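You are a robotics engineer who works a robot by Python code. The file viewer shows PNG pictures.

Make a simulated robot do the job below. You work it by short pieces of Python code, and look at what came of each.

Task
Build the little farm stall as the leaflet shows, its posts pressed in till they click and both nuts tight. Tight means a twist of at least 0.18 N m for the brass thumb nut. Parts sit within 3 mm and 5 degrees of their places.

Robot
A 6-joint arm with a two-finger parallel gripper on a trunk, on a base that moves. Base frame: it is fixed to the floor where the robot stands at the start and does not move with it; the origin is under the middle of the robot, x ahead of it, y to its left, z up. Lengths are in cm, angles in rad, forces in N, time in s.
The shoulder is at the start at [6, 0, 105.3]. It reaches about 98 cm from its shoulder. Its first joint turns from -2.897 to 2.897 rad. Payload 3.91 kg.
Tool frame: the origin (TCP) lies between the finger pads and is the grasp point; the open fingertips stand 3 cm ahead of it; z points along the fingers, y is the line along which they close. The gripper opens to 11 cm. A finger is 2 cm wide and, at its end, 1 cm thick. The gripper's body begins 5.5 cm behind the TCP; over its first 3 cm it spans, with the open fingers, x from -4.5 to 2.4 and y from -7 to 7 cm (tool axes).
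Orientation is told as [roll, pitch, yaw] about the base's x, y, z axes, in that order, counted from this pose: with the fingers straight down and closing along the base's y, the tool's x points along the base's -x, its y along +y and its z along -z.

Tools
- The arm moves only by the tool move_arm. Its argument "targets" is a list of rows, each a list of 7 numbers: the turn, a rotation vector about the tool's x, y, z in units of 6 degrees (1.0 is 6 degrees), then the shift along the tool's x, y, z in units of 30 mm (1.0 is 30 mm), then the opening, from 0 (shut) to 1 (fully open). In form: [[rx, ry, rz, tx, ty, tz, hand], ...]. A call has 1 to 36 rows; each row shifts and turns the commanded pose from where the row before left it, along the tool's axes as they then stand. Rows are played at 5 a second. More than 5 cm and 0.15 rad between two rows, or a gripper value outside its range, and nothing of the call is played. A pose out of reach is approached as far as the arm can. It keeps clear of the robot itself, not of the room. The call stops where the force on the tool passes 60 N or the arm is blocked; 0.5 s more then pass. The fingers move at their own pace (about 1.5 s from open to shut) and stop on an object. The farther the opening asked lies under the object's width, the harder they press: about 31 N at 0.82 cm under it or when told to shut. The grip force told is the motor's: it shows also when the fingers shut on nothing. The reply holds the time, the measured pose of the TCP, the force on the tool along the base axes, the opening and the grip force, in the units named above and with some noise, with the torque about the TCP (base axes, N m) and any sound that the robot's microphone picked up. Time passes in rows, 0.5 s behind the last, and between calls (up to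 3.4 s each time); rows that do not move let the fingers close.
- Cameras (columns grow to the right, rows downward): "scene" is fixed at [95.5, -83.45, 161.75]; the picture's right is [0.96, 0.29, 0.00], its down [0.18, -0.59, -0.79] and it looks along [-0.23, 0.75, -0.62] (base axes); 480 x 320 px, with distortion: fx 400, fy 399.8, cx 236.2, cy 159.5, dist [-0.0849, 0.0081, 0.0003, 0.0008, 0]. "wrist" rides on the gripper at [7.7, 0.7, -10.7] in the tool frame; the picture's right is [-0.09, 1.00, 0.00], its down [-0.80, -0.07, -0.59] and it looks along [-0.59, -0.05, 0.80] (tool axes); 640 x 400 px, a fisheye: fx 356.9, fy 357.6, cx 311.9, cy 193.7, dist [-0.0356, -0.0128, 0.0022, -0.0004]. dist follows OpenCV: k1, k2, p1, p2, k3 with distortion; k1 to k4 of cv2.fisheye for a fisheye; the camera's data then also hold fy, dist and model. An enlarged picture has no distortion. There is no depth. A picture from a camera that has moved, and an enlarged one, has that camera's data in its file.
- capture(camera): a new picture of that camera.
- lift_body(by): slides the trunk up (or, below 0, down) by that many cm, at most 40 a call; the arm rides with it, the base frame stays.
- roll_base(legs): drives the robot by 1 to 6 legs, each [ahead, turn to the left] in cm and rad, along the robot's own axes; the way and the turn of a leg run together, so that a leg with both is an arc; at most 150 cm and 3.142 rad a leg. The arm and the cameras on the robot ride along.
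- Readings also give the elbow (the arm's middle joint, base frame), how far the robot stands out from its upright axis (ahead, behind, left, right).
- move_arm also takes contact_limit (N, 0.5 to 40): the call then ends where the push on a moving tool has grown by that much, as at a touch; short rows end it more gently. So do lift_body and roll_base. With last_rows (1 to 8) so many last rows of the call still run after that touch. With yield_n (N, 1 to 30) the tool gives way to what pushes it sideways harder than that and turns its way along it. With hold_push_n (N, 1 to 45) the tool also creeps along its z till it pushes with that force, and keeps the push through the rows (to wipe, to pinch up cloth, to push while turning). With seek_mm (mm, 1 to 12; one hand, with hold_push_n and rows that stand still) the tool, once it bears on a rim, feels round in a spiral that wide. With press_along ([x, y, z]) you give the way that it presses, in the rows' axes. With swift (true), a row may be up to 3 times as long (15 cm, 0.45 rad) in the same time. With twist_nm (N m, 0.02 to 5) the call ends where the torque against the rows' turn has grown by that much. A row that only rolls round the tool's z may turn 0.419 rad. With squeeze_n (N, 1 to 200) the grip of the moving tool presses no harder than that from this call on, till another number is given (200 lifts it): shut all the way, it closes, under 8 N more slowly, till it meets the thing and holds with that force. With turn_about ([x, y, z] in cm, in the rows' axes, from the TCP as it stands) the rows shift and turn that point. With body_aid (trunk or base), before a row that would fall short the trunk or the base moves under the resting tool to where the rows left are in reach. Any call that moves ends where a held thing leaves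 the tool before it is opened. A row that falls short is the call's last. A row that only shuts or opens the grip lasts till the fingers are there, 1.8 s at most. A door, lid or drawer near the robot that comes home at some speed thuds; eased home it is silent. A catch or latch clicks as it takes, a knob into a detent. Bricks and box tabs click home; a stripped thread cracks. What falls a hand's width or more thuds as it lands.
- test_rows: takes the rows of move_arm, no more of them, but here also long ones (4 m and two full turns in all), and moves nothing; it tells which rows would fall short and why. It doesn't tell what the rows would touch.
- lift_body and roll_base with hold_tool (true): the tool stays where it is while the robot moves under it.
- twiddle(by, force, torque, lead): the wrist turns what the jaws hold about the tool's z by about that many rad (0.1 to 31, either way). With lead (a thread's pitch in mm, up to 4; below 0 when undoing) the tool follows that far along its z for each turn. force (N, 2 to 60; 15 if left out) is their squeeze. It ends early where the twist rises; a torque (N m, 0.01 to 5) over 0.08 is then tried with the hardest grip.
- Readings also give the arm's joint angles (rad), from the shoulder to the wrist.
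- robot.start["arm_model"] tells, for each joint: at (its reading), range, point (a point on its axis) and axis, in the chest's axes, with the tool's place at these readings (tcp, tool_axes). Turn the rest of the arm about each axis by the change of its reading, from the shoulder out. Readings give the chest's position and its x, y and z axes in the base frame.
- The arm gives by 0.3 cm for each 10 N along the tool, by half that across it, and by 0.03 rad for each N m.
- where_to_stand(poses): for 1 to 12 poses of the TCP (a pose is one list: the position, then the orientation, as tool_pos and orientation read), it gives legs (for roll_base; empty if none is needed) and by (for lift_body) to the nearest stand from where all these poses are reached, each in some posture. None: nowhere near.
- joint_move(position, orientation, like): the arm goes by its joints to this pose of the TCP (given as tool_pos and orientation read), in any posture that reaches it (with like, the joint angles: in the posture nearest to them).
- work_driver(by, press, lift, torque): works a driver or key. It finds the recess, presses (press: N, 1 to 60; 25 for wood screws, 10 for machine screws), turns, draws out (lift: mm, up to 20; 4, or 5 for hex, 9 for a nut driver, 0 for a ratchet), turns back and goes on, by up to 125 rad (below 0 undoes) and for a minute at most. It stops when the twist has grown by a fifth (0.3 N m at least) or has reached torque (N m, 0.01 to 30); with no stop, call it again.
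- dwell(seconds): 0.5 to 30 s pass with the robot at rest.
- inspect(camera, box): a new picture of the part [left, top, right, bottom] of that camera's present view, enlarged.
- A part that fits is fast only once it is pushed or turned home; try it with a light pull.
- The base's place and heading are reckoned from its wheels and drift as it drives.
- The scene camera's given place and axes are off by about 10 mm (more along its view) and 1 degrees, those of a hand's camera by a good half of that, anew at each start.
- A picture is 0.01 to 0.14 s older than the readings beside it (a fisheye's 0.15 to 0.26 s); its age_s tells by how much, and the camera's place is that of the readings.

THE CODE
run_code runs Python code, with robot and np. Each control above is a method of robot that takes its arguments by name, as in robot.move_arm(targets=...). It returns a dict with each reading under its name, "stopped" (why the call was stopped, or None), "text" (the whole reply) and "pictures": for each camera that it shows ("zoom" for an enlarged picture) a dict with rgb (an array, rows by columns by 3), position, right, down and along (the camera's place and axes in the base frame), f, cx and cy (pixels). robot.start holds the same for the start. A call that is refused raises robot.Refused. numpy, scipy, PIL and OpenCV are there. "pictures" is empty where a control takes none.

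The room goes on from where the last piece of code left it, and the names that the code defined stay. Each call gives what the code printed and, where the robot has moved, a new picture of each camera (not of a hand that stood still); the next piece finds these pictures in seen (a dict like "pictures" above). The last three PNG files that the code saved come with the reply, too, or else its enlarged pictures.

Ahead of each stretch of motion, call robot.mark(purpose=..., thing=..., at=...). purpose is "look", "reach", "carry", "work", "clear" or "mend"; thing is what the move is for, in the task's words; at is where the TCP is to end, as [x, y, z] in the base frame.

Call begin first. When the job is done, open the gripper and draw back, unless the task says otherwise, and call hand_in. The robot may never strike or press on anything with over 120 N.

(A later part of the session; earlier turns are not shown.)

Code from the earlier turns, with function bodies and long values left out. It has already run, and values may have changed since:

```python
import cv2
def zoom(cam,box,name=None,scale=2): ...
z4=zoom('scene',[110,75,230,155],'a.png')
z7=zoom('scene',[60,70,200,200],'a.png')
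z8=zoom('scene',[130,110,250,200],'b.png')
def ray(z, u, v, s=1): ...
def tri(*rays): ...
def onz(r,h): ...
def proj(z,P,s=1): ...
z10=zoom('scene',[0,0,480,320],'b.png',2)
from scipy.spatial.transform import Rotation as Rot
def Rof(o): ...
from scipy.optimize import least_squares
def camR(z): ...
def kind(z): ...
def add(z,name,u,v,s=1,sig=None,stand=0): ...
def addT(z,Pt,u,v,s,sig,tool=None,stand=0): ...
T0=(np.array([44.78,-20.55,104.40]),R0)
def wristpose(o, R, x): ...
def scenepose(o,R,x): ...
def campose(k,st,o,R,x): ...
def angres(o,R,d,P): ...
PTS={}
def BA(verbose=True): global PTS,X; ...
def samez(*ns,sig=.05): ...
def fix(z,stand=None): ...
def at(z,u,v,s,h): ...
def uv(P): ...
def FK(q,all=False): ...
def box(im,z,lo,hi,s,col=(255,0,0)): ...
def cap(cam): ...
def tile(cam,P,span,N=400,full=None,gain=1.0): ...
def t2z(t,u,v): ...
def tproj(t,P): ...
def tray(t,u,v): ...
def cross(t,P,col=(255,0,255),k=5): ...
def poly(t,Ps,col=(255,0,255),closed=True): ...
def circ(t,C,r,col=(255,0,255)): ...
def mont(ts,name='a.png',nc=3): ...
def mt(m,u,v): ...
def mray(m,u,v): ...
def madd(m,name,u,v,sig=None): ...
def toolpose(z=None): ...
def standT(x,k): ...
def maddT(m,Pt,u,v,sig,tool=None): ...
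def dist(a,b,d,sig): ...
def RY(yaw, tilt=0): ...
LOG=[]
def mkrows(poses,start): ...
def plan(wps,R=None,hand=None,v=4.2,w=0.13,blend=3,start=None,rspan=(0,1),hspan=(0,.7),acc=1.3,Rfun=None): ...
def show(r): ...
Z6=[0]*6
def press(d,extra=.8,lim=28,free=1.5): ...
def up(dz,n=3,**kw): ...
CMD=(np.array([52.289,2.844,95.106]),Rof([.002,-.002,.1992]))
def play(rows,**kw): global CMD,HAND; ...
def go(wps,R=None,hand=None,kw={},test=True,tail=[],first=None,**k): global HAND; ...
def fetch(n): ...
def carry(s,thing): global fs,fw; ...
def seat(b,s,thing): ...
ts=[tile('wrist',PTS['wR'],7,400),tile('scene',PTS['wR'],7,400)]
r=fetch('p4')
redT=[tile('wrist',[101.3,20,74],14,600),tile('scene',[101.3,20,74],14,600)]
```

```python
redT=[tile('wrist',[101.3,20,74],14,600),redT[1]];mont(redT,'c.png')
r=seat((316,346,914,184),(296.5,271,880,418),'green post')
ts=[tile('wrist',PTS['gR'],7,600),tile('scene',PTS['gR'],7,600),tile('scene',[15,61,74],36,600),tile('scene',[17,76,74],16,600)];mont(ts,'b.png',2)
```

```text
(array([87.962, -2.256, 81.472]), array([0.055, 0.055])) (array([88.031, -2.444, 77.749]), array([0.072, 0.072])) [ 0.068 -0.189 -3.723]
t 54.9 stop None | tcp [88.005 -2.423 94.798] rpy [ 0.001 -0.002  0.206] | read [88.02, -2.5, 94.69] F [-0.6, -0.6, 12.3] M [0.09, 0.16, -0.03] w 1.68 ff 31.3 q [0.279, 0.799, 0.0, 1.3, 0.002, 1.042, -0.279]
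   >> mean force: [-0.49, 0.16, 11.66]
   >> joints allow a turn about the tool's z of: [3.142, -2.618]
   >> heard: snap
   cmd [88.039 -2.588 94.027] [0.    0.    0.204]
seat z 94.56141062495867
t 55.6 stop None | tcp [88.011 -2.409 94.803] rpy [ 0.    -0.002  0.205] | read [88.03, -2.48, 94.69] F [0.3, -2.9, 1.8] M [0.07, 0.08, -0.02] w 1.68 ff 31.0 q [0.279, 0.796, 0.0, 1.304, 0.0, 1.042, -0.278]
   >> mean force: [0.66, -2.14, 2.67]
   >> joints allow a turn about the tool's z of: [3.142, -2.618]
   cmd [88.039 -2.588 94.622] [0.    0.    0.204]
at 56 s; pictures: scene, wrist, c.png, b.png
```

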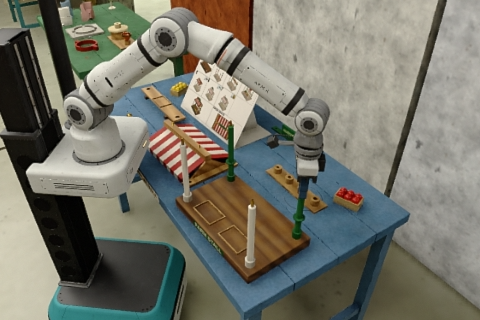

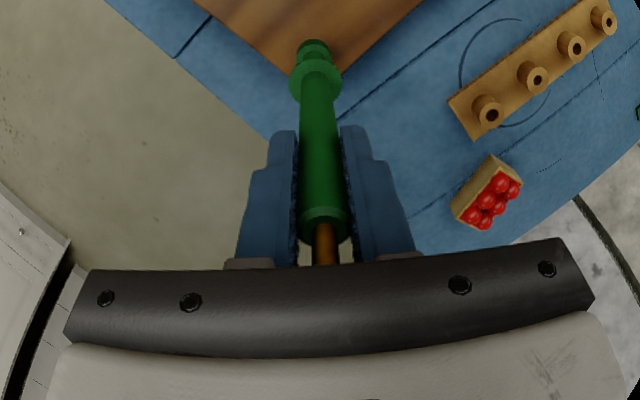

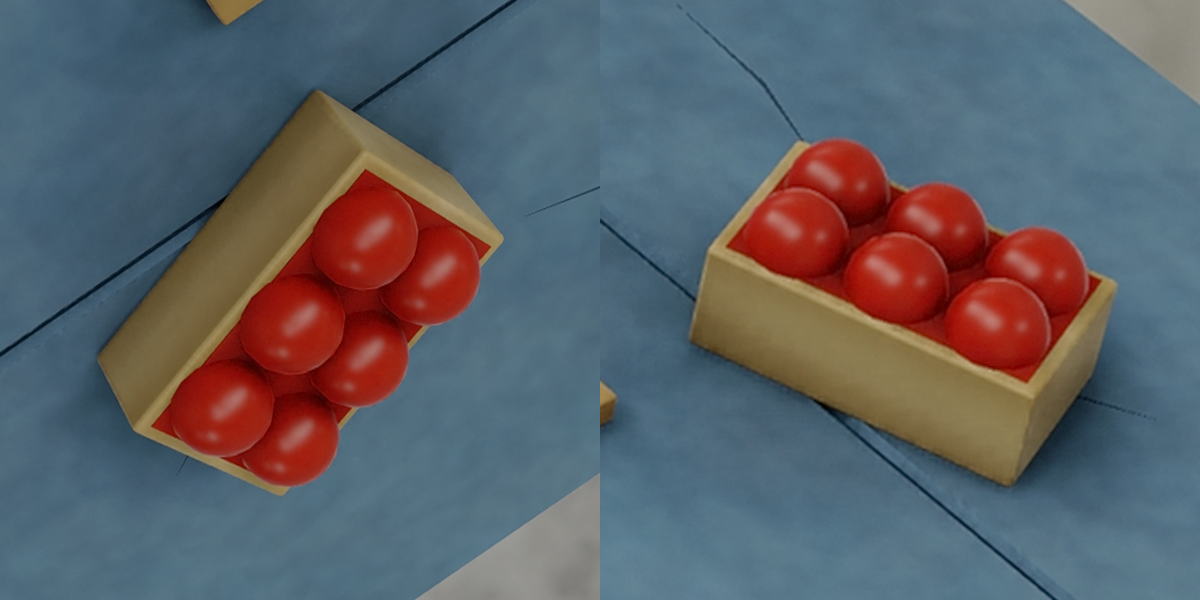

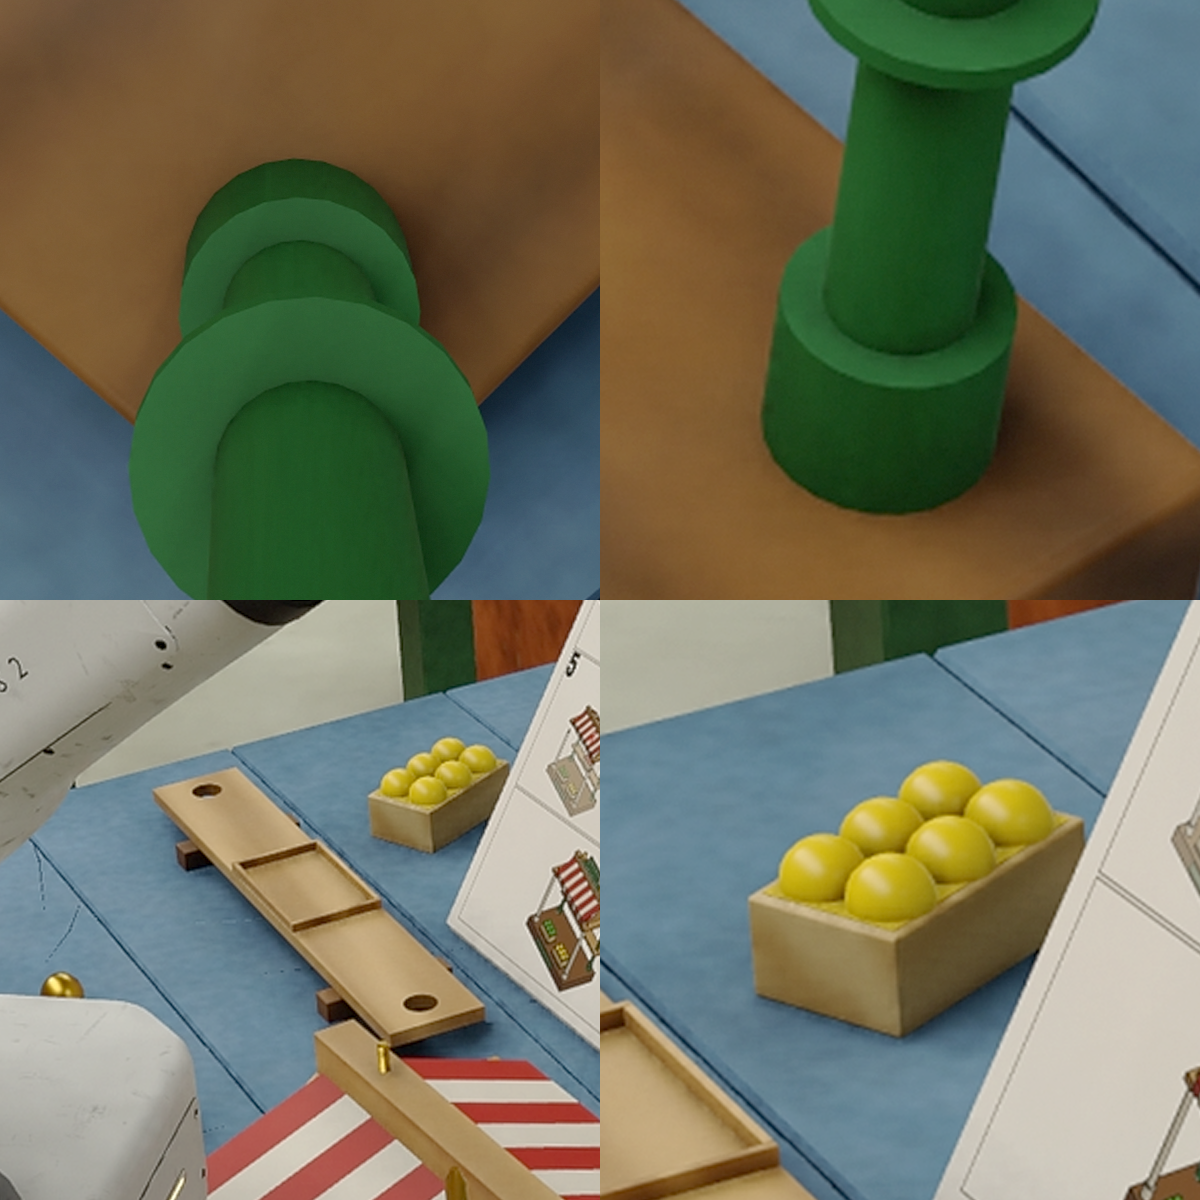

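```python
r=up(0.36,2)
RC={}
for n,a in {'b1':(316,89,689,341),'b2':(96,360,1012,488),'t1':(363,151,709,251),'t2':(134,430,1032,395),'t3':(283,496,1117,281),'t4':(505,240,798,140)}.items():
    RC[n],e=tri(mray('c',*a[:2]),mray('c',*a[2:]));print(n,RC[n],e)
print(np.linalg.norm(RC['t1']-RC['t2']),np.linalg.norm(RC['t1']-RC['t4']))
for h in (73.5,74,74.5):
    a=onz(mray('b',207,791),h);b=onz(mray('b',420,1002),h);print(h,a,b,np.linalg.norm(a-b),(a+b)/2,np.arctan2(*(b-a)[1::-1]))
print('lem',onz(mray('b',902,1037),71.9),onz(mray('b',756,994),71.9),onz(mray('b',896,938),75.3),onz(mray('b',749,895),75.3),onz(mray('b',1083,820),75.3))
lFR=at(z8,794,280,2,72);lFL=at(z4,570,255,2,72);print(lFR,lFL,uv(lFR),uv(lFL))
e=(lFR-lFL)/np.linalg.norm(lFR-lFL)
for (u,v),b in (((416,97),lFL),((531,163),lFR)):
    o,d=ray(fix(z10),u,v,2);P=o+d*((b-o)@e)/(d@e);print('top',P,uv(P))
fs=cap('scene')
ts=[]
for n in('wL','wR','gL'):
    P=np.r_[PTS[n][:2],98.8];t=tile('scene',P,5,400,fs);cross(t,P);ts.append(t)
for n in('gL','gR'):
    P=np.r_[PTS[n][:2],83];t=tile('scene',P,5,400,fs);cross(t,P);ts.append(t)
ts.append(tile('scene',[26,50,73.5],12,400,fs))
mont(ts,'a.png')
```

```text
t 56.3 stop None | tcp [87.998 -2.425 94.8  ] rpy [ 0.001 -0.003  0.206] | read [88.01, -2.5, 94.69] F [1.4, -0.3, -6.2] M [0.08, -0.06, -0.03] w 1.68 ff 30.4 q [0.279, 0.792, 0.0, 1.309, 0.002, 1.038, -0.279]
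   >> mean force: [1.98, 0.22, -5.52]
   >> joints allow a turn about the tool's z of: [3.142, -2.618]
   cmd [88.039 -2.588 94.982] [0.    0.    0.204]
b1 [96.715 19.305 72.153] [0.065 0.065]
b2 [104.65   16.476  72.138] [0.064 0.064]
t1 [96.71  19.228 75.025] [0.047 0.047]
t2 [104.518  16.42   75.084] [0.051 0.051]
t3 [106.228  21.076  75.02 ] [0.046 0.046]
t4 [98.335 23.794 75.117] [0.072 0.072]
8.297998079073265 4.8474744918202255
73.5 [ 2.054 73.517 73.5  ] [26.518 52.869 73.5  ] 32.01254198159279 [14.286 63.193 73.5  ] -0.7010174485231836
74 [ 2.578 72.626 74.   ] [26.902 52.096 74.   ] 31.830383873991785 [14.74  62.361 74.   ] -0.7010174485231835
74.5 [ 3.101 71.735 74.5  ] [27.286 51.322 74.5  ] 31.648225766390784 [15.194 61.529 74.5  ] -0.7010174485231833
lem [18.517 72.425 71.9  ] [13.747 73.525 71.9  ] [18.955 71.571 75.3  ] [14.181 72.724 75.3  ] [20.903 79.487 75.3  ]
[56.604 38.616 72.   ] [23.166 64.224 72.   ] [22.707 64.651 72.   ] [-19.403  65.459  72.   ]
top [32.414 76.299 98.393] [-19.111  80.666  98.393]
top [65.549 50.296 98.182] [22.989 79.359 98.182]
at 56 s; pictures: scene, wrist, a.png
```

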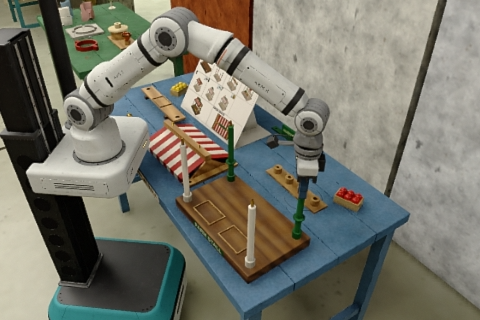

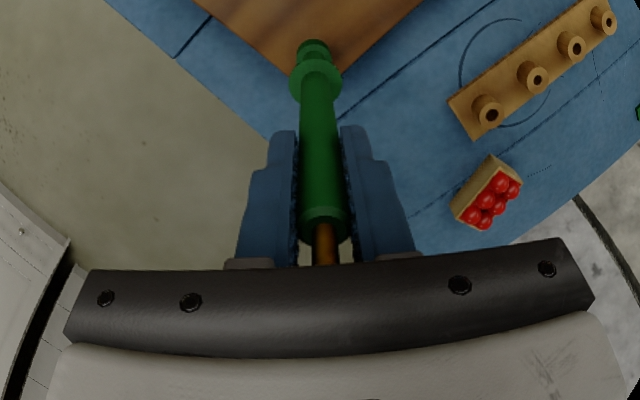

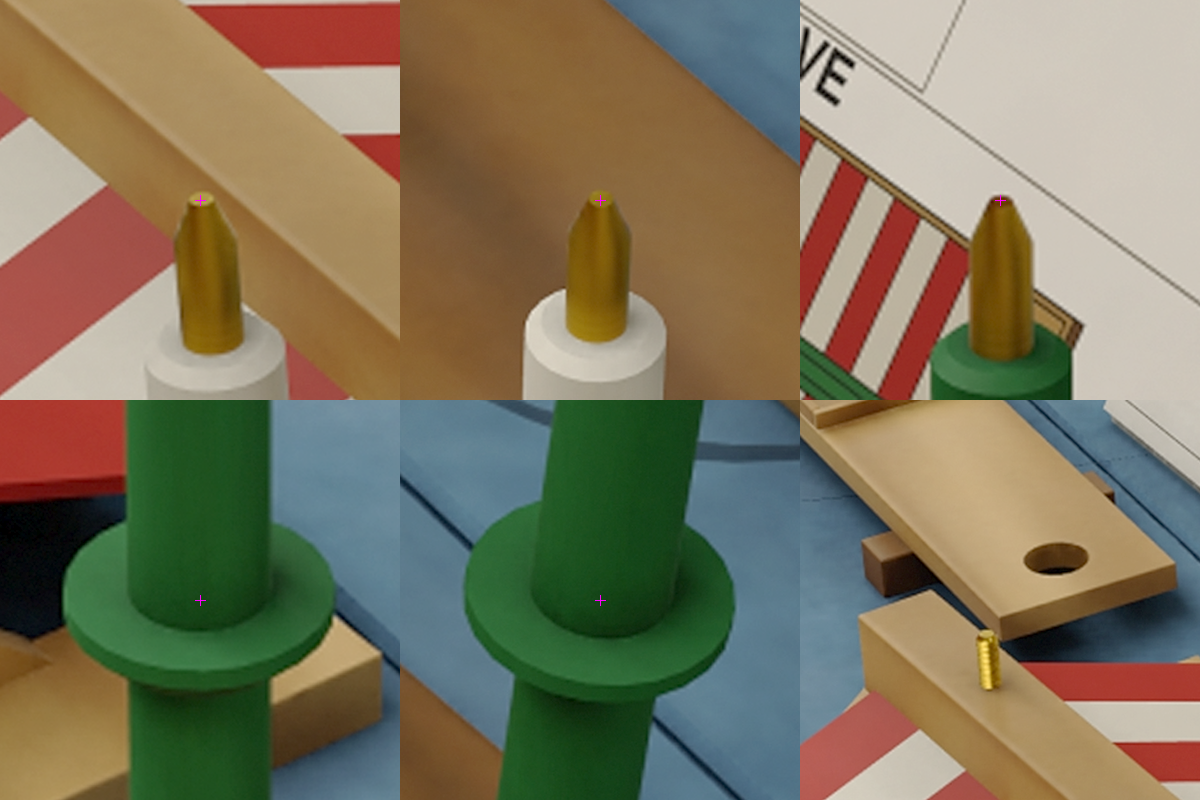

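```python
p=CMD[0]
robot.mark(purpose='clear',thing='green post',at=[p[0],p[1],104])
play([Z6+[0.36]])
robot.mark(purpose='reach',thing='shelf',at=[14.9,62.1,75.7])
r=go([[p[0],p[1],106],[52,28,106],[14.9,62.1,91]],RY(-0.701),0.8,blend=[4,15],acc=1.2,v=4.6,rspan=(.1,.95),hspan=(.1,.7))
fw=cap('wrist');fs=cap('scene')
ts=[tile('wrist',[14.9,62.1,74.5],14,600,fw),tile('scene',[14.9,62.1,74.5],14,600,fs),tile('wrist',[27,51.8,74.2],10,600,fw),tile('wrist',[17.5,76,74],14,600,fw)]
mont(ts,'a.png',2)
```

```text
t 58.0 stop None | tcp [87.941 -2.37  94.743] rpy [ 0.002 -0.003  0.207] | read [87.92, -2.38, 94.65] F [-1.1, -0.8, 0.6] M [0.02, -0.01, 0.02] w 4.03 ff 0.1 q [0.279, 0.794, 0.0, 1.304, 0.002, 1.042, -0.279]
   >> mean force: [0.72, 0.16, -0.57]
   >> joints allow a turn about the tool's z of: [3.142, -2.618]
   cmd [88.039 -2.588 94.982] [0.    0.    0.204]
t 63.9 stop None | tcp [14.582 62.042 90.856] rpy [ 0.003 -0.005 -0.692] | read [14.58, 61.95, 90.87] F [0.5, 0.2, 0.3] M [0.01, 0.02, 0.05] w 8.84 ff 0.1 q [-1.506, 0.737, 0.0, 1.538, -0.005, 0.867, 2.409]
   >> joints allow a turn about the tool's z of: [0.524, -5.411]
   cmd [14.9 62.1 91. ] [ 0.     0.    -0.701]
at 64 s; pictures: scene, wrist, a.png
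```

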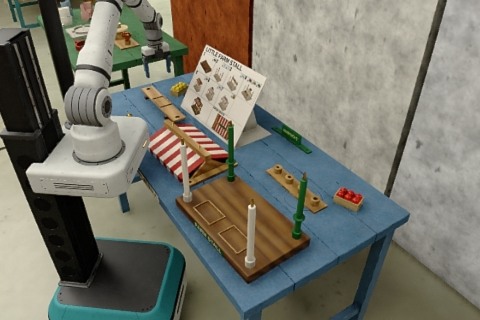

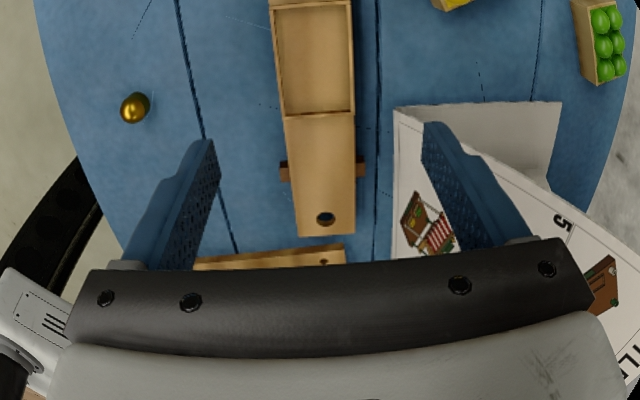

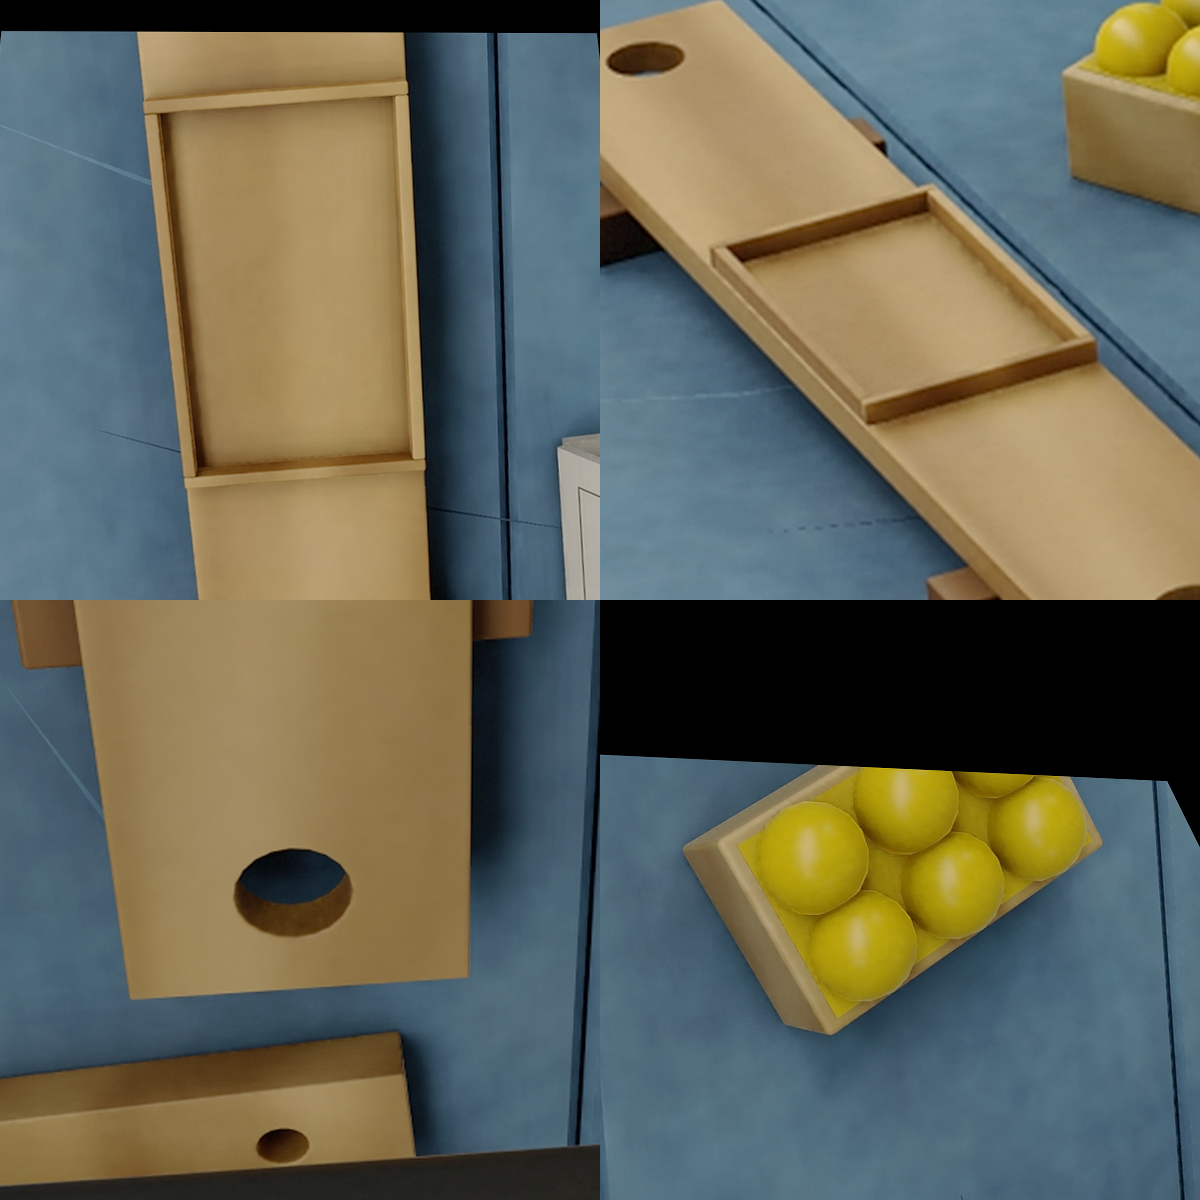

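```python
SH={}
for n,a in {'FL':(144,101,711,251),'BL':(407,83,930,185),'BR':(426,470,1096,340),'FR':(185,488,866,409)}.items():
    SH[n],e=tri(mray('a',*a[:2]),mray('a',*a[2:]));print(n,SH[n],e)
c=np.mean(list(SH.values()),0);d=SH['FR']+SH['BR']-SH['FL']-SH['BL'];print(c,np.arctan2(d[1],d[0]),np.linalg.norm(d)/2,np.linalg.norm(SH['FR']-SH['BR']))
hR,e=tri(mray('a',293,892.5),mray('b',420,1002));print('hole',hR,e,np.linalg.norm((hR-c)[:2]),np.arctan2(*(hR-c)[1::-1]))
print('corners',onz(mray('a',131,999),hR[2]),onz(mray('a',469,977),hR[2]))
LC={}
for n,a in {'t1':(715,841,749,895),'t2':(832,1035,896,938),'t3':(1103,845,1083,820),'b1':(682,849,756,994),'b2':(784,1025,902,1037)}.items():
    LC[n],e=tri(mray('a',*a[:2]),mray('b',*a[2:]));print(n,LC[n],e)
print('roof hole BL',onz(mray('a',282,1145),73.17))
g=at(fw,605,43,1,75);nu=at(fw,135,107,1,73);print(g,nu)
ts=[tile('wrist',g-[0,0,1],16,600,fw),tile('wrist',nu,6,600,fw)]
mont(ts,'c.png')
```

```text
FL [ 9.317 62.921 74.513] [0.159 0.159]
BL [13.043 67.34  74.618] [0.098 0.098]
BR [20.198 61.355 74.633] [0.104 0.104]
FR [16.446 56.875 74.586] [0.14 0.14]
[14.751 62.123 74.587] -0.7000140117836587 9.338430176646115 5.84376240804662
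hole [26.937 51.825 74.121] [0.093 0.093] 15.95450315546825 -0.7016115822667325
corners [26.652 48.126 74.121] [30.438 52.619 74.121]
t1 [13.5   73.67  74.671] [0.183 0.183]
t2 [18.355 72.559 74.667] [0.12 0.12]
t3 [20.276 80.758 74.572] [0.064 0.064]
b1 [13.534 73.663 71.747] [0.132 0.132]
b2 [18.324 72.509 71.753] [0.148 0.148]
roof hole BL [32.059 46.698 73.17 ]
[30.064 86.061 75.   ] [ 5.714 47.968 73.   ]
at 64 s; pictures: c.png
```

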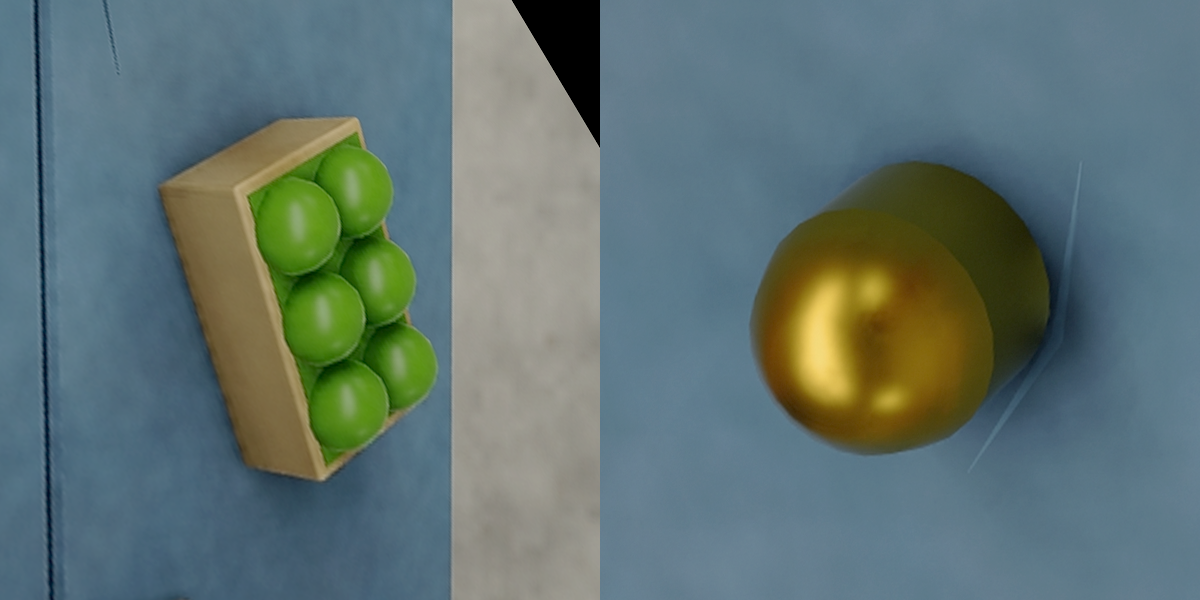

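```python
GC={'t1':onz(mray('c',235,190),74.7),'t2':onz(mray('c',321,483),74.7),'t4':onz(mray('c',360,117),74.7),'b1':onz(mray('c',159,185),71.75),'b2':onz(mray('c',245,466),71.75),'b4':onz(mray('c',281,119),71.75)}
for k,v in GC.items():print(k,v,uv(v))
NUTRAY=mray('c',872,332)
c=np.mean([onz(mray('a',*a),74.6) for a in [(144,101),(407,83),(426,470),(185,488)]],0);print(c)
T=toolpose(fw)
tgt=CMD[0]+(np.r_[c[:2],75.6]-T[0]);print(tgt)
r=go([tgt],RY(-0.704),0.72,v=3,acc=.9)
fw=cap('wrist');T=toolpose(fw)
ts=[tile('wrist',c,14,700,fw)]
for t in ts:
    poly(t,[T[0]+T[1]@[a*4.67,b*2.92,T[0][2]-74.6] for a,b in((1,1),(1,-1),(-1,-1),(-1,1))])
mont(ts,'a.png')
```

```text
t1 [25.819 85.68  74.7  ] [-29.982  84.314  74.7  ]
t2 [33.793 82.941 74.7  ] [-21.936  86.833  74.7  ]
t4 [27.425 90.455 74.7  ] [-31.519  89.112  74.7  ]
b1 [25.804 85.817 71.75 ] [-30.075  84.415  71.75 ]
b2 [33.797 83.003 71.75 ] [-21.97   86.886  71.75 ]
b4 [27.407 90.457 71.75 ] [-31.535  89.102  71.75 ]
[14.644 62.064 74.6  ]
[14.962 62.122 75.744]
t 66.1 stop None | tcp [14.564 62.042 75.463] rpy [ 0.001 -0.004 -0.703] | read [14.55, 62.05, 75.29] F [0.0, 0.0, 0.1] M [-0.01, -0.02, 0.02] w 7.93 ff 0.0 q [-1.506, 1.0, 0.0, 1.517, -0.007, 0.627, 2.421]
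   >> joints allow a turn about the tool's z of: [0.524, -5.411]
   cmd [14.962 62.122 75.744] [ 0.     0.    -0.704]
at 66 s; pictures: scene, wrist, a.png
```

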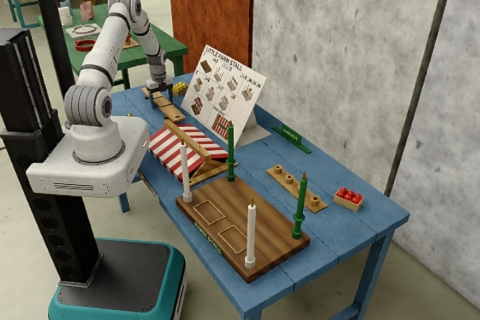

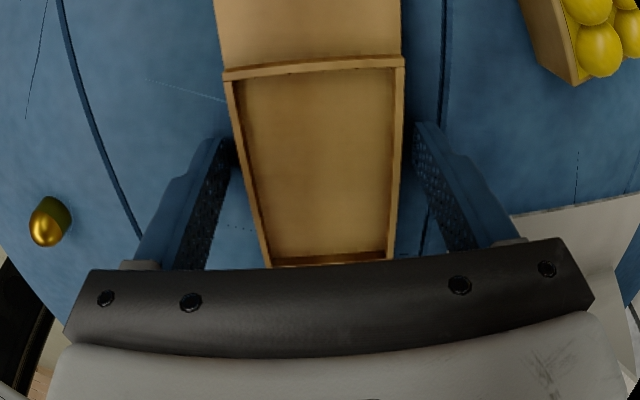

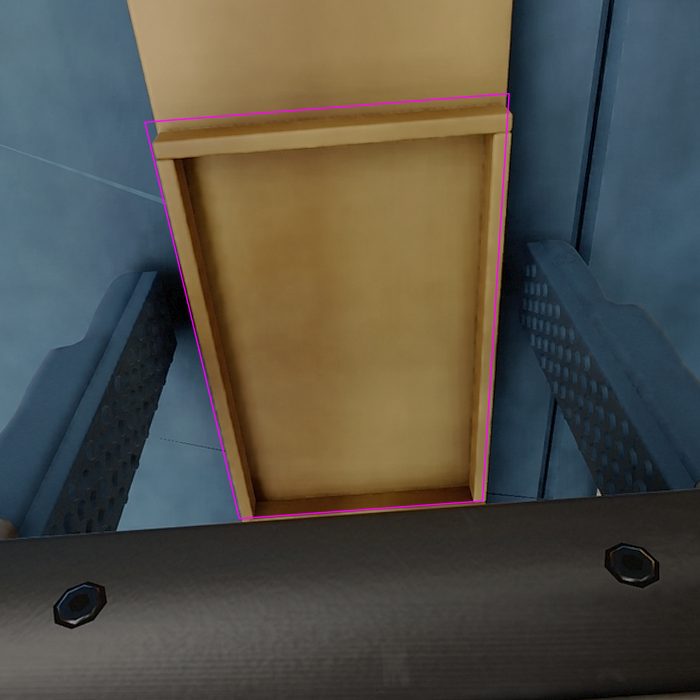

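```python
nutT=tile('wrist',nu,6,600,fw)
r=play([Z6+[0]])
assert 5.3<r['grip_width']<6.3
eu=PTS['gR']+PTS['wR']-PTS['gL']-PTS['wL'];eu[2]=0;eu/=np.linalg.norm(eu);ev=np.array([-eu[1],eu[0],0]);YB=np.arctan2(eu[1],eu[0]);print(YB)
def xy(u,v,z): return u*eu+v*ev+[0,0,z]
gc=(PTS['gL']+PTS['gR'])/2
robot.mark(purpose='carry',thing='shelf',at=[gc[0],gc[1],85.4])
p=CMD[0];q=gc-0.15*eu
r=go([[p[0],p[1],92],xy(14,53.5,105),[q[0],q[1],104.5],[q[0],q[1],102.3]],RY(YB),blend=[8,10,2],acc=.9,v=4,rspan=(.15,.8))
fw=cap('wrist');fs=cap('scene');T=toolpose(fw)
ts=[tile('scene',np.r_[PTS[n][:2],99.5],9,600,fs) for n in('gL','gR')]
for t,n in zip(ts,('gL','gR')):
    cross(t,np.r_[PTS[n][:2],98.8]);circ(t,np.r_[PTS[n][:2],T[0][2]-1.4],1.0)
t=tile('wrist',T[0]+T[1]@[0,0,1],14,600,fw);ts.append(t)
poly(t,[T[0]+T[1]@[a*4.67,b*2.92,.9] for a,b in((1,1),(1,-1),(-1,-1),(-1,1))])
ts.append(nutT)
mont(ts,'a.png',2)
```

```text
t 67.3 stop None | tcp [14.492 62.161 75.413] rpy [ 0.001 -0.007 -0.702] | read [14.43, 62.07, 75.45] F [-0.3, 0.2, 1.0] M [0.11, 0.09, 0.03] w 5.86 ff 31.0 q [-1.506, 1.0, 0.0, 1.515, -0.007, 0.628, 2.421]
   >> mean force: [0.11, -0.14, 0.27]
   >> joints allow a turn about the tool's z of: [0.524, -5.411]
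   cmd [14.962 62.122 75.744] [ 0.     0.    -0.704]
-0.6380542216660784
t 73.6 stop None | tcp [ 74.87    7.195 102.194] rpy [-0.003  0.001 -0.638] | read [74.91, 7.21, 102.2] F [-0.3, -0.4, -1.2] M [-0.01, 0.01, 0.03] w 5.86 ff 30.5 q [0.112, 0.41, 0.0, 1.759, 0.0, 0.974, 0.733]
   >> joints allow a turn about the tool's z of: [2.269, -3.665]
   cmd [ 75.007   7.21  102.3  ] [ 0.     0.    -0.638]
at 74 s; pictures: scene, wrist, a.png
```

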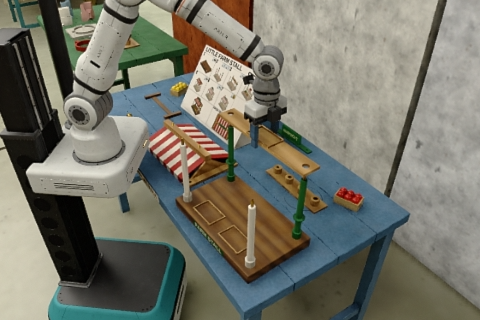

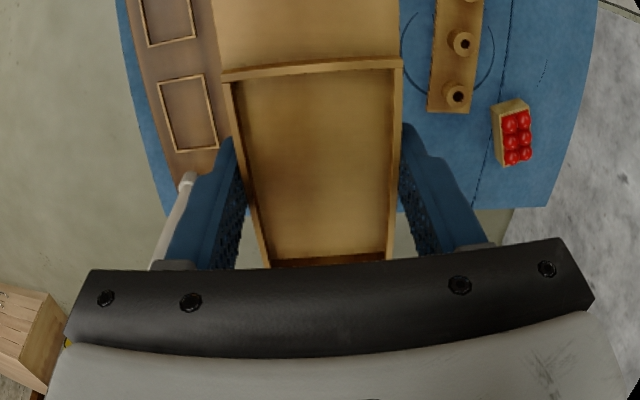

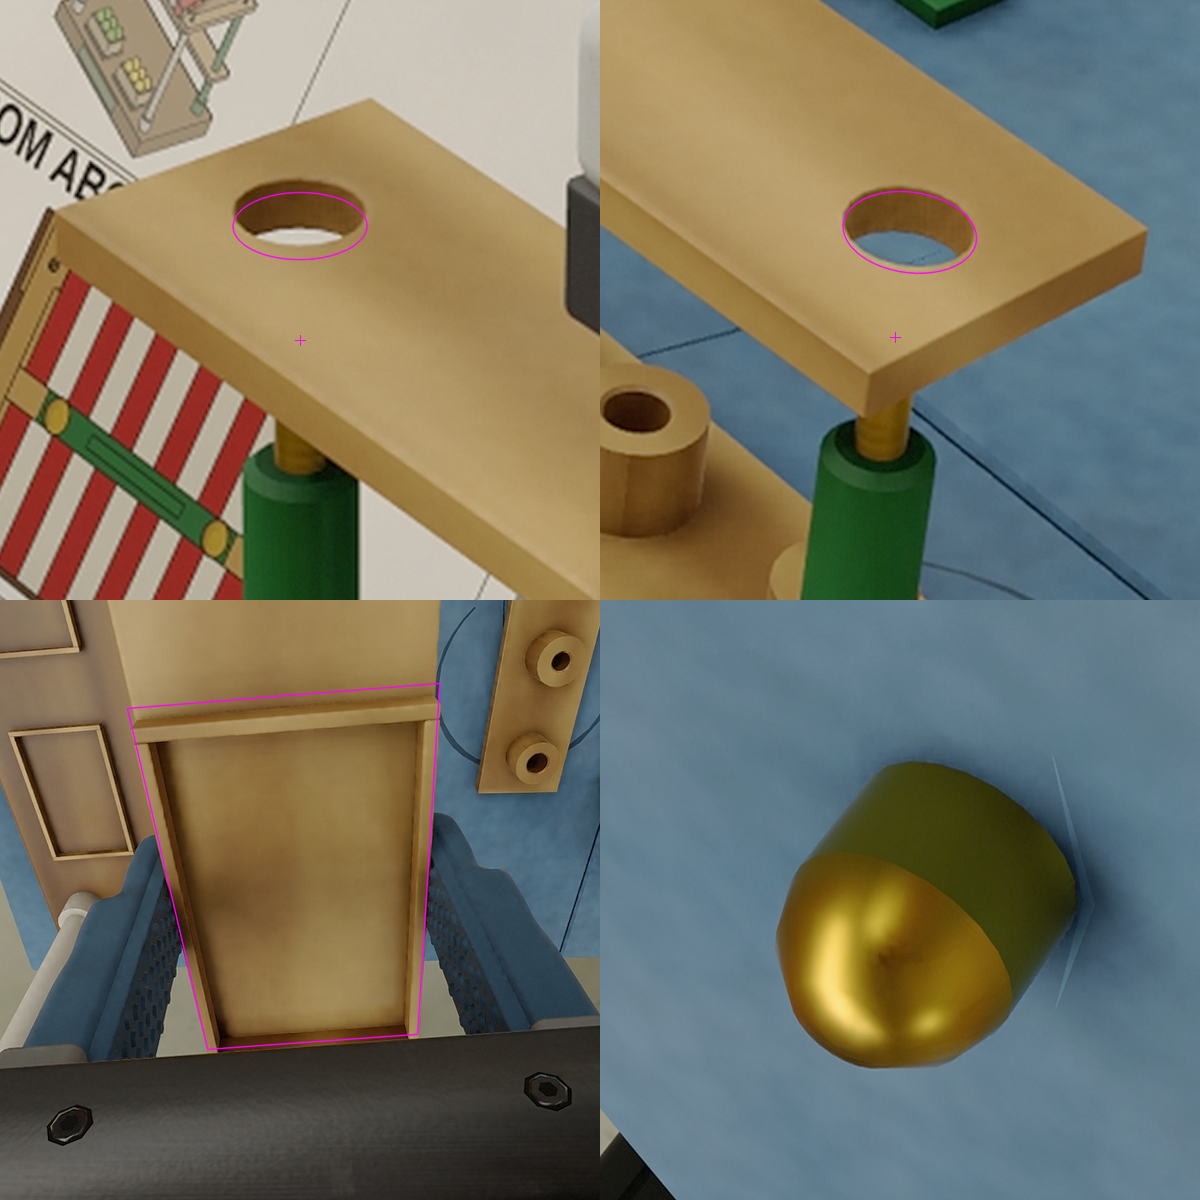

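```python
NUTRAY2=mray('a',893,951)
print('nut dome centre',tri(NUTRAY,NUTRAY2,ray(fix(z4),275,447,2)))
p=CMD[0]
r=go([[p[0],p[1],85.2]],None,v=.5,acc=.15,kw=dict(contact_limit=7),test=False)
fs=cap('scene')
ts=[tile('scene',np.r_[PTS[n][:2],83.5],10,600,fs) for n in('gL','gR')]
for t,n in zip(ts,('gL','gR')):
    circ(t,np.r_[PTS[n][:2],83.95],1.0)
mont(ts,'a.png',2)
```

```text
nut dome centre (array([ 7.766, 45.837, 69.742]), array([2.471, 3.113, 5.404]))
t 82.3 stop stopped in row 2: the force on the tool changed by as much as was asked; the commanded pose now lies on the row's line, as far along as the tool got | tcp [74.945  7.299 85.368] rpy [ 0.001 -0.005 -0.639] | read [74.83, 7.21, 85.27] F [-0.7, 0.1, 1.5] M [-0.07, -0.13, -0.06] w 5.86 ff 31.2 q [0.11, 0.674, 0.0, 1.866, -0.005, 0.6, 0.738]
   >> joints allow a turn about the tool's z of: [2.269, -3.665]
   >> stopped in row 2: the force on the tool changed by as much as was asked; the commanded pose now lies on the row's line, as far along as the tool got
   cmd [74.945  7.299 85.368] [ 0.001 -0.005 -0.639]
at 82 s; pictures: scene, wrist, a.png
```

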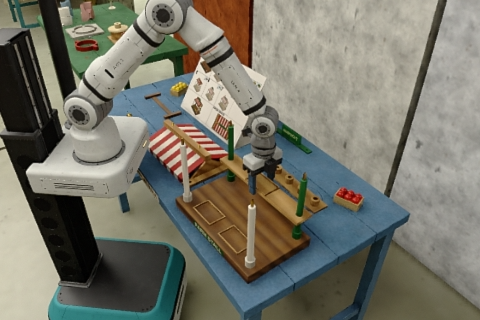

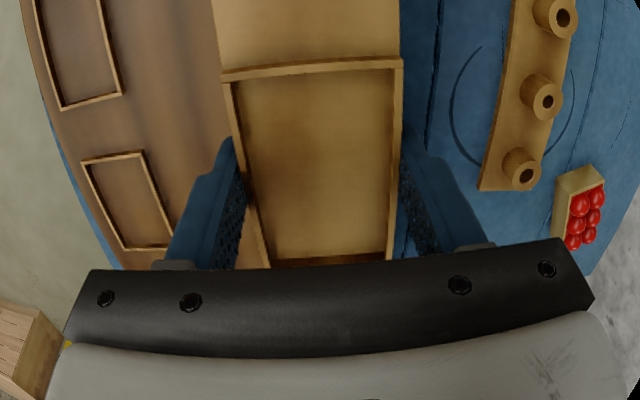

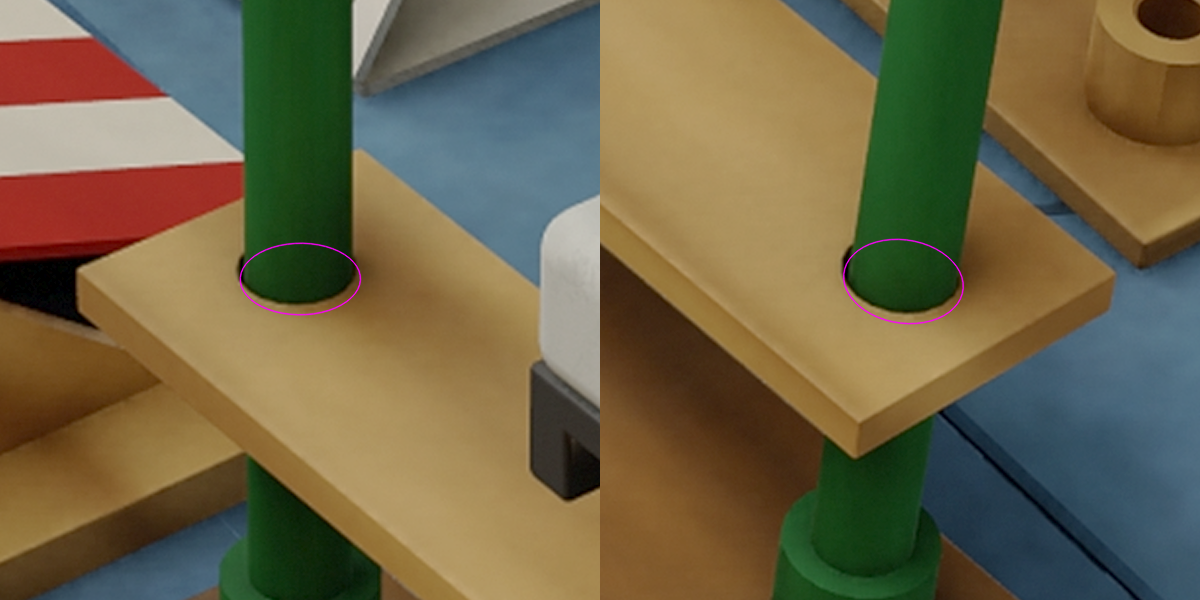

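```python
CMD=(np.array([75.007,7.21,85.35]),RY(YB))
print('nut1 dome centre',tri(NUTRAY,NUTRAY2,ray(fix(z4),161,331,2)))
fs=cap('scene');T=toolpose()
def tbox(t,T,lo,hi,col=(255,0,255)):
    import itertools
    C=[np.array(c) for c in itertools.product(*zip(lo,hi))]
    for a in C:
        for b in C:
            if (a!=b).sum()==1: poly(t,[T[0]+T[1]@a,T[0]+T[1]@b],col,False)
t=tile('scene',T[0]+[0,0,13],36,1000,fs)
def deco(t,T):
    cross(t,T[0]+T[1]@[7.4,.2,-10.06],(0,255,255))
    tbox(t,T,[6,-1.5,-14],[10.7,2.5,-9]);tbox(t,T,[-6.5,-2,-11],[-3,2,-6.5],(255,255,0))
    circ(t,T[0]+[0,0,13],4.5,(0,255,0))
deco(t,T);mont([t],'a.png')
t=dict(z=z7,H=np.diag([1/3,1/3,1]),im=cv2.resize(z7['rgb'],None,fx=3,fy=3,interpolation=cv2.INTER_CUBIC)[:960,:960].copy(),N=960)
t['z']['stand']=1
deco(t,(T0[0]+[.17,.42,0],T0[1]));mont([t],'b.png')
```

```text
nut1 dome centre (array([ 5.888, 47.673, 73.291]), array([0.164, 0.071, 0.164]))
at 82 s; pictures: a.png, b.png
```

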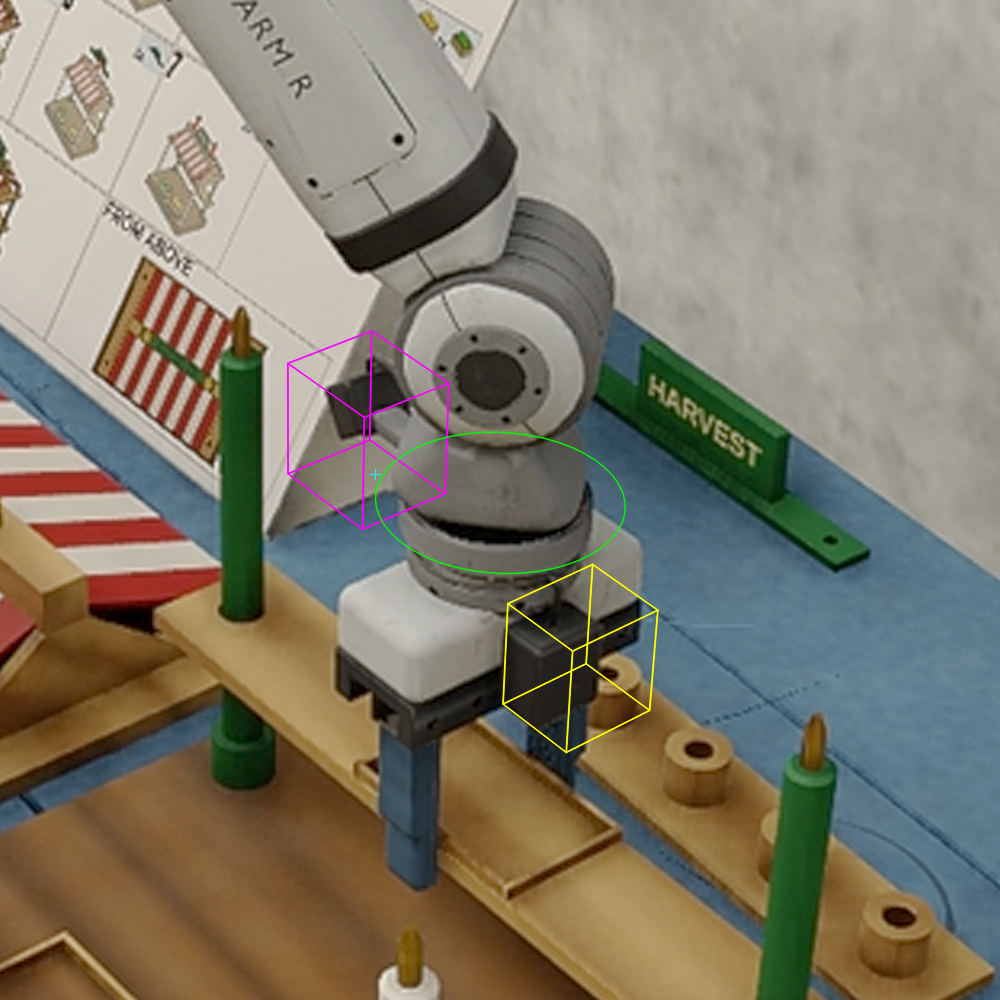

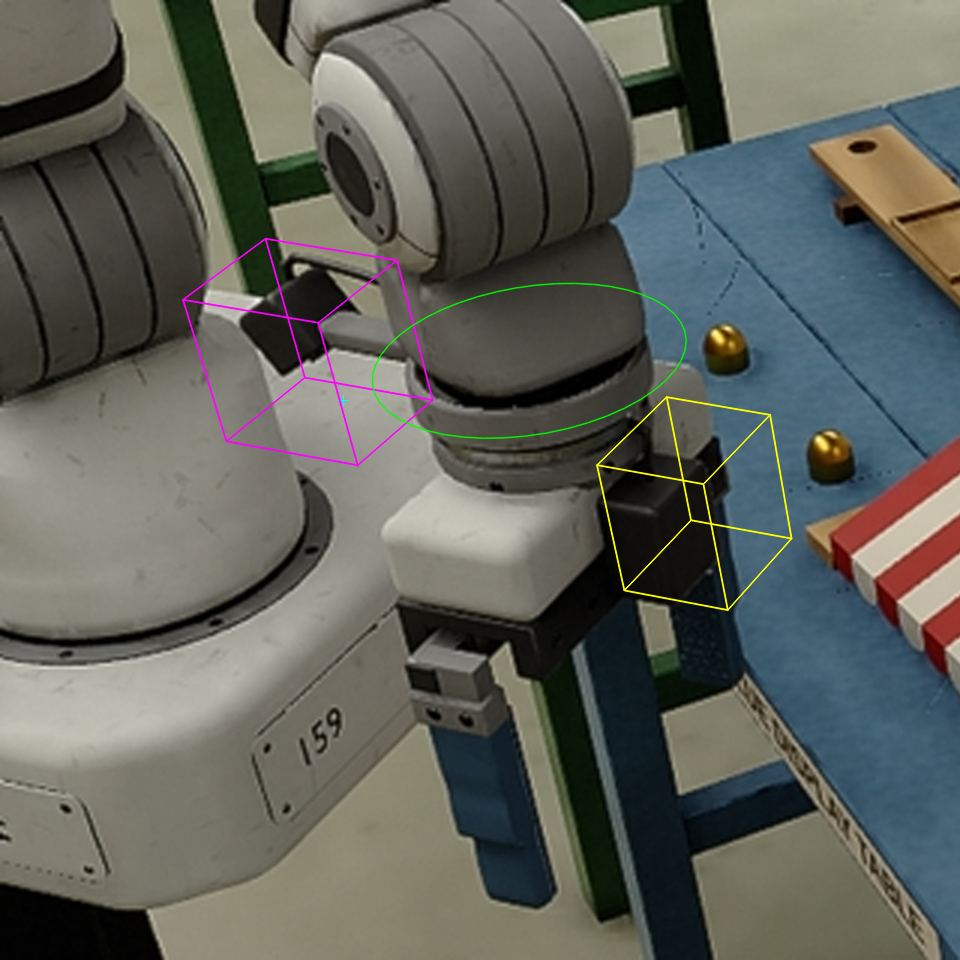

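```python
def chest(r): return np.array(r['chest position']),np.array(r['chest axes']).T
CH=(np.array([17.25,0.98,105.28]),Rot.from_rotvec([0,0,.2044]).as_matrix())
IDX=[0,1,3,4,5,6]
def IK(P,R,q0,ch=None):
    c,C=ch or CH;Pl=C.T@(P-c);Rl=C.T@R
    def f(x):
        q=np.zeros(7);q[IDX]=x;p,Q=FK(q)
        return np.r_[p-Pl,20*Rot.from_matrix(Rl.T@Q).as_rotvec()]
    s=least_squares(f,np.array(q0)[IDX],max_nfev=40);q=np.zeros(7);q[IDX]=s.x;return q,np.sqrt(2*s.cost)
def seg(a,b,n): return np.array(a)+np.outer(np.linspace(0,1,n),np.array(b)-np.array(a))
OB={n:(seg(PTS[n],np.r_[PTS[n][:2],98.3],22),.9) for n in('wL','wR','gL','gR')}
OB['leaf']=(np.vstack([seg(a,b,25) for a,b in zip(seg(lFL,lFR,35),seg([32.4,76.3,98.4],[65.5,50.3,98.3],35))]),.2)
def spheres(q,ch=None):
    c,C=ch or CH;P,R,pts=FK(q,True);W=lambda p:c+C@p
    S=[('upper',W(p),5) for p in seg(pts[1],pts[3],14)]+[('elbow',W(pts[3]),5.5)]+[('fore',W(p),4) for p in seg(pts[3],pts[5],18)]+[('wrist',W(pts[5]),5)]
    tl=lambda a:W(P+R@np.array(a,float))
    S+=[('neck',tl([0,0,-z]),4) for z in(11,14,17)]+[('cam',tl([8.4,.7,-12]),1.8),('box',tl([-3,0,-8]),2.3)]+[('body',tl([0,y,-8]),2.9) for y in(-5,-2,2,5)]+[('fing',tl([0,y,z]),1.3) for y in(-4.3,4.3) for z in(-3,0,2)]
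    return S
def check(poses,q=None,ch=None,verbose=True):
    q=np.array(LOG[-1][4]) if q is None else q;best={};Q=[];E=0
    for i,(P,R,h) in enumerate(poses):
        q,e=IK(P,R,q,ch);Q.append(q);E=max(E,e)
        for nm,c,rad in spheres(q,ch):
            for o,(pp,ro) in OB.items():
                d=np.linalg.norm(pp-c,axis=1).min()-rad-ro
                if d<best.get(o,(99,))[0]: best[o]=(round(float(d),1),nm,i)
    Q=np.array(Q)
    if verbose: print(len(poses),'ikerr',round(E,2),best,'\n  qmin',Q.min(0),'qmax',Q.max(0))
    return q
rc=np.mean([RC[k] for k in('t1','t2','t3','t4')],0);d=RC['t2']+RC['t3']-RC['t1']-RC['t4'];ry=np.arctan2(d[1],d[0]);print(rc,ry)
TH=.3;Rr=RY(ry,TH);print(Rr[:,2])
gr=np.r_[rc[:2],73.8]-Rr[:,2]*1.9;print(gr)
pre=gr-Rr[:,2]*7.5
p=CMD[0]
wp=[[p[0],p[1],92],gr-Rr[:,2]*13,pre]
poses,_=plan(wp,Rr,.7,start=CMD,rspan=(.2,.9),blend=[3,5])
q=check(poses+[(gr,Rr,.7)])
go(wp[:-1]+[gr],Rr,.7,rspan=(.2,.7),blend=[3,5],test='only')
Rp=RY(YB,TH);pl=np.r_[gc[:2],85.8]-Rp[:,2]*1.9
check([(pl+[0,0,z],Rp,0) for z in(6,3,0)],q)
```

```text
[101.448  20.13   75.062] -0.338358083229474
[ 0.279 -0.098 -0.955]
[100.918  20.316  75.615]
13 ikerr 0.0 {'wL': (5.6, 'upper', 12), 'wR': (16.3, 'body', 0), 'gL': (4.3, 'elbow', 12), 'gR': (9.4, 'box', 3), 'leaf': (29.6, 'cam', 7)} 
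  qmin [-0.091  0.585  0.     0.634 -0.236  0.622  0.734] qmax [0.108 1.4   0.    1.86  0.    0.871 0.802]
14 every row is in reach
3 ikerr 0.0 {'wL': (13.9, 'body', 1), 'wR': (18.2, 'fing', 2), 'gL': (1.2, 'cam', 2), 'gR': (12.9, 'box', 2), 'leaf': (30.0, 'cam', 2)} 
  qmin [ 0.017  0.461  0.     1.995 -0.584  0.405  1.199] qmax [ 0.017  0.576  0.     2.015 -0.45   0.523  1.349]
at 82 s; pictures: scene, wrist
```

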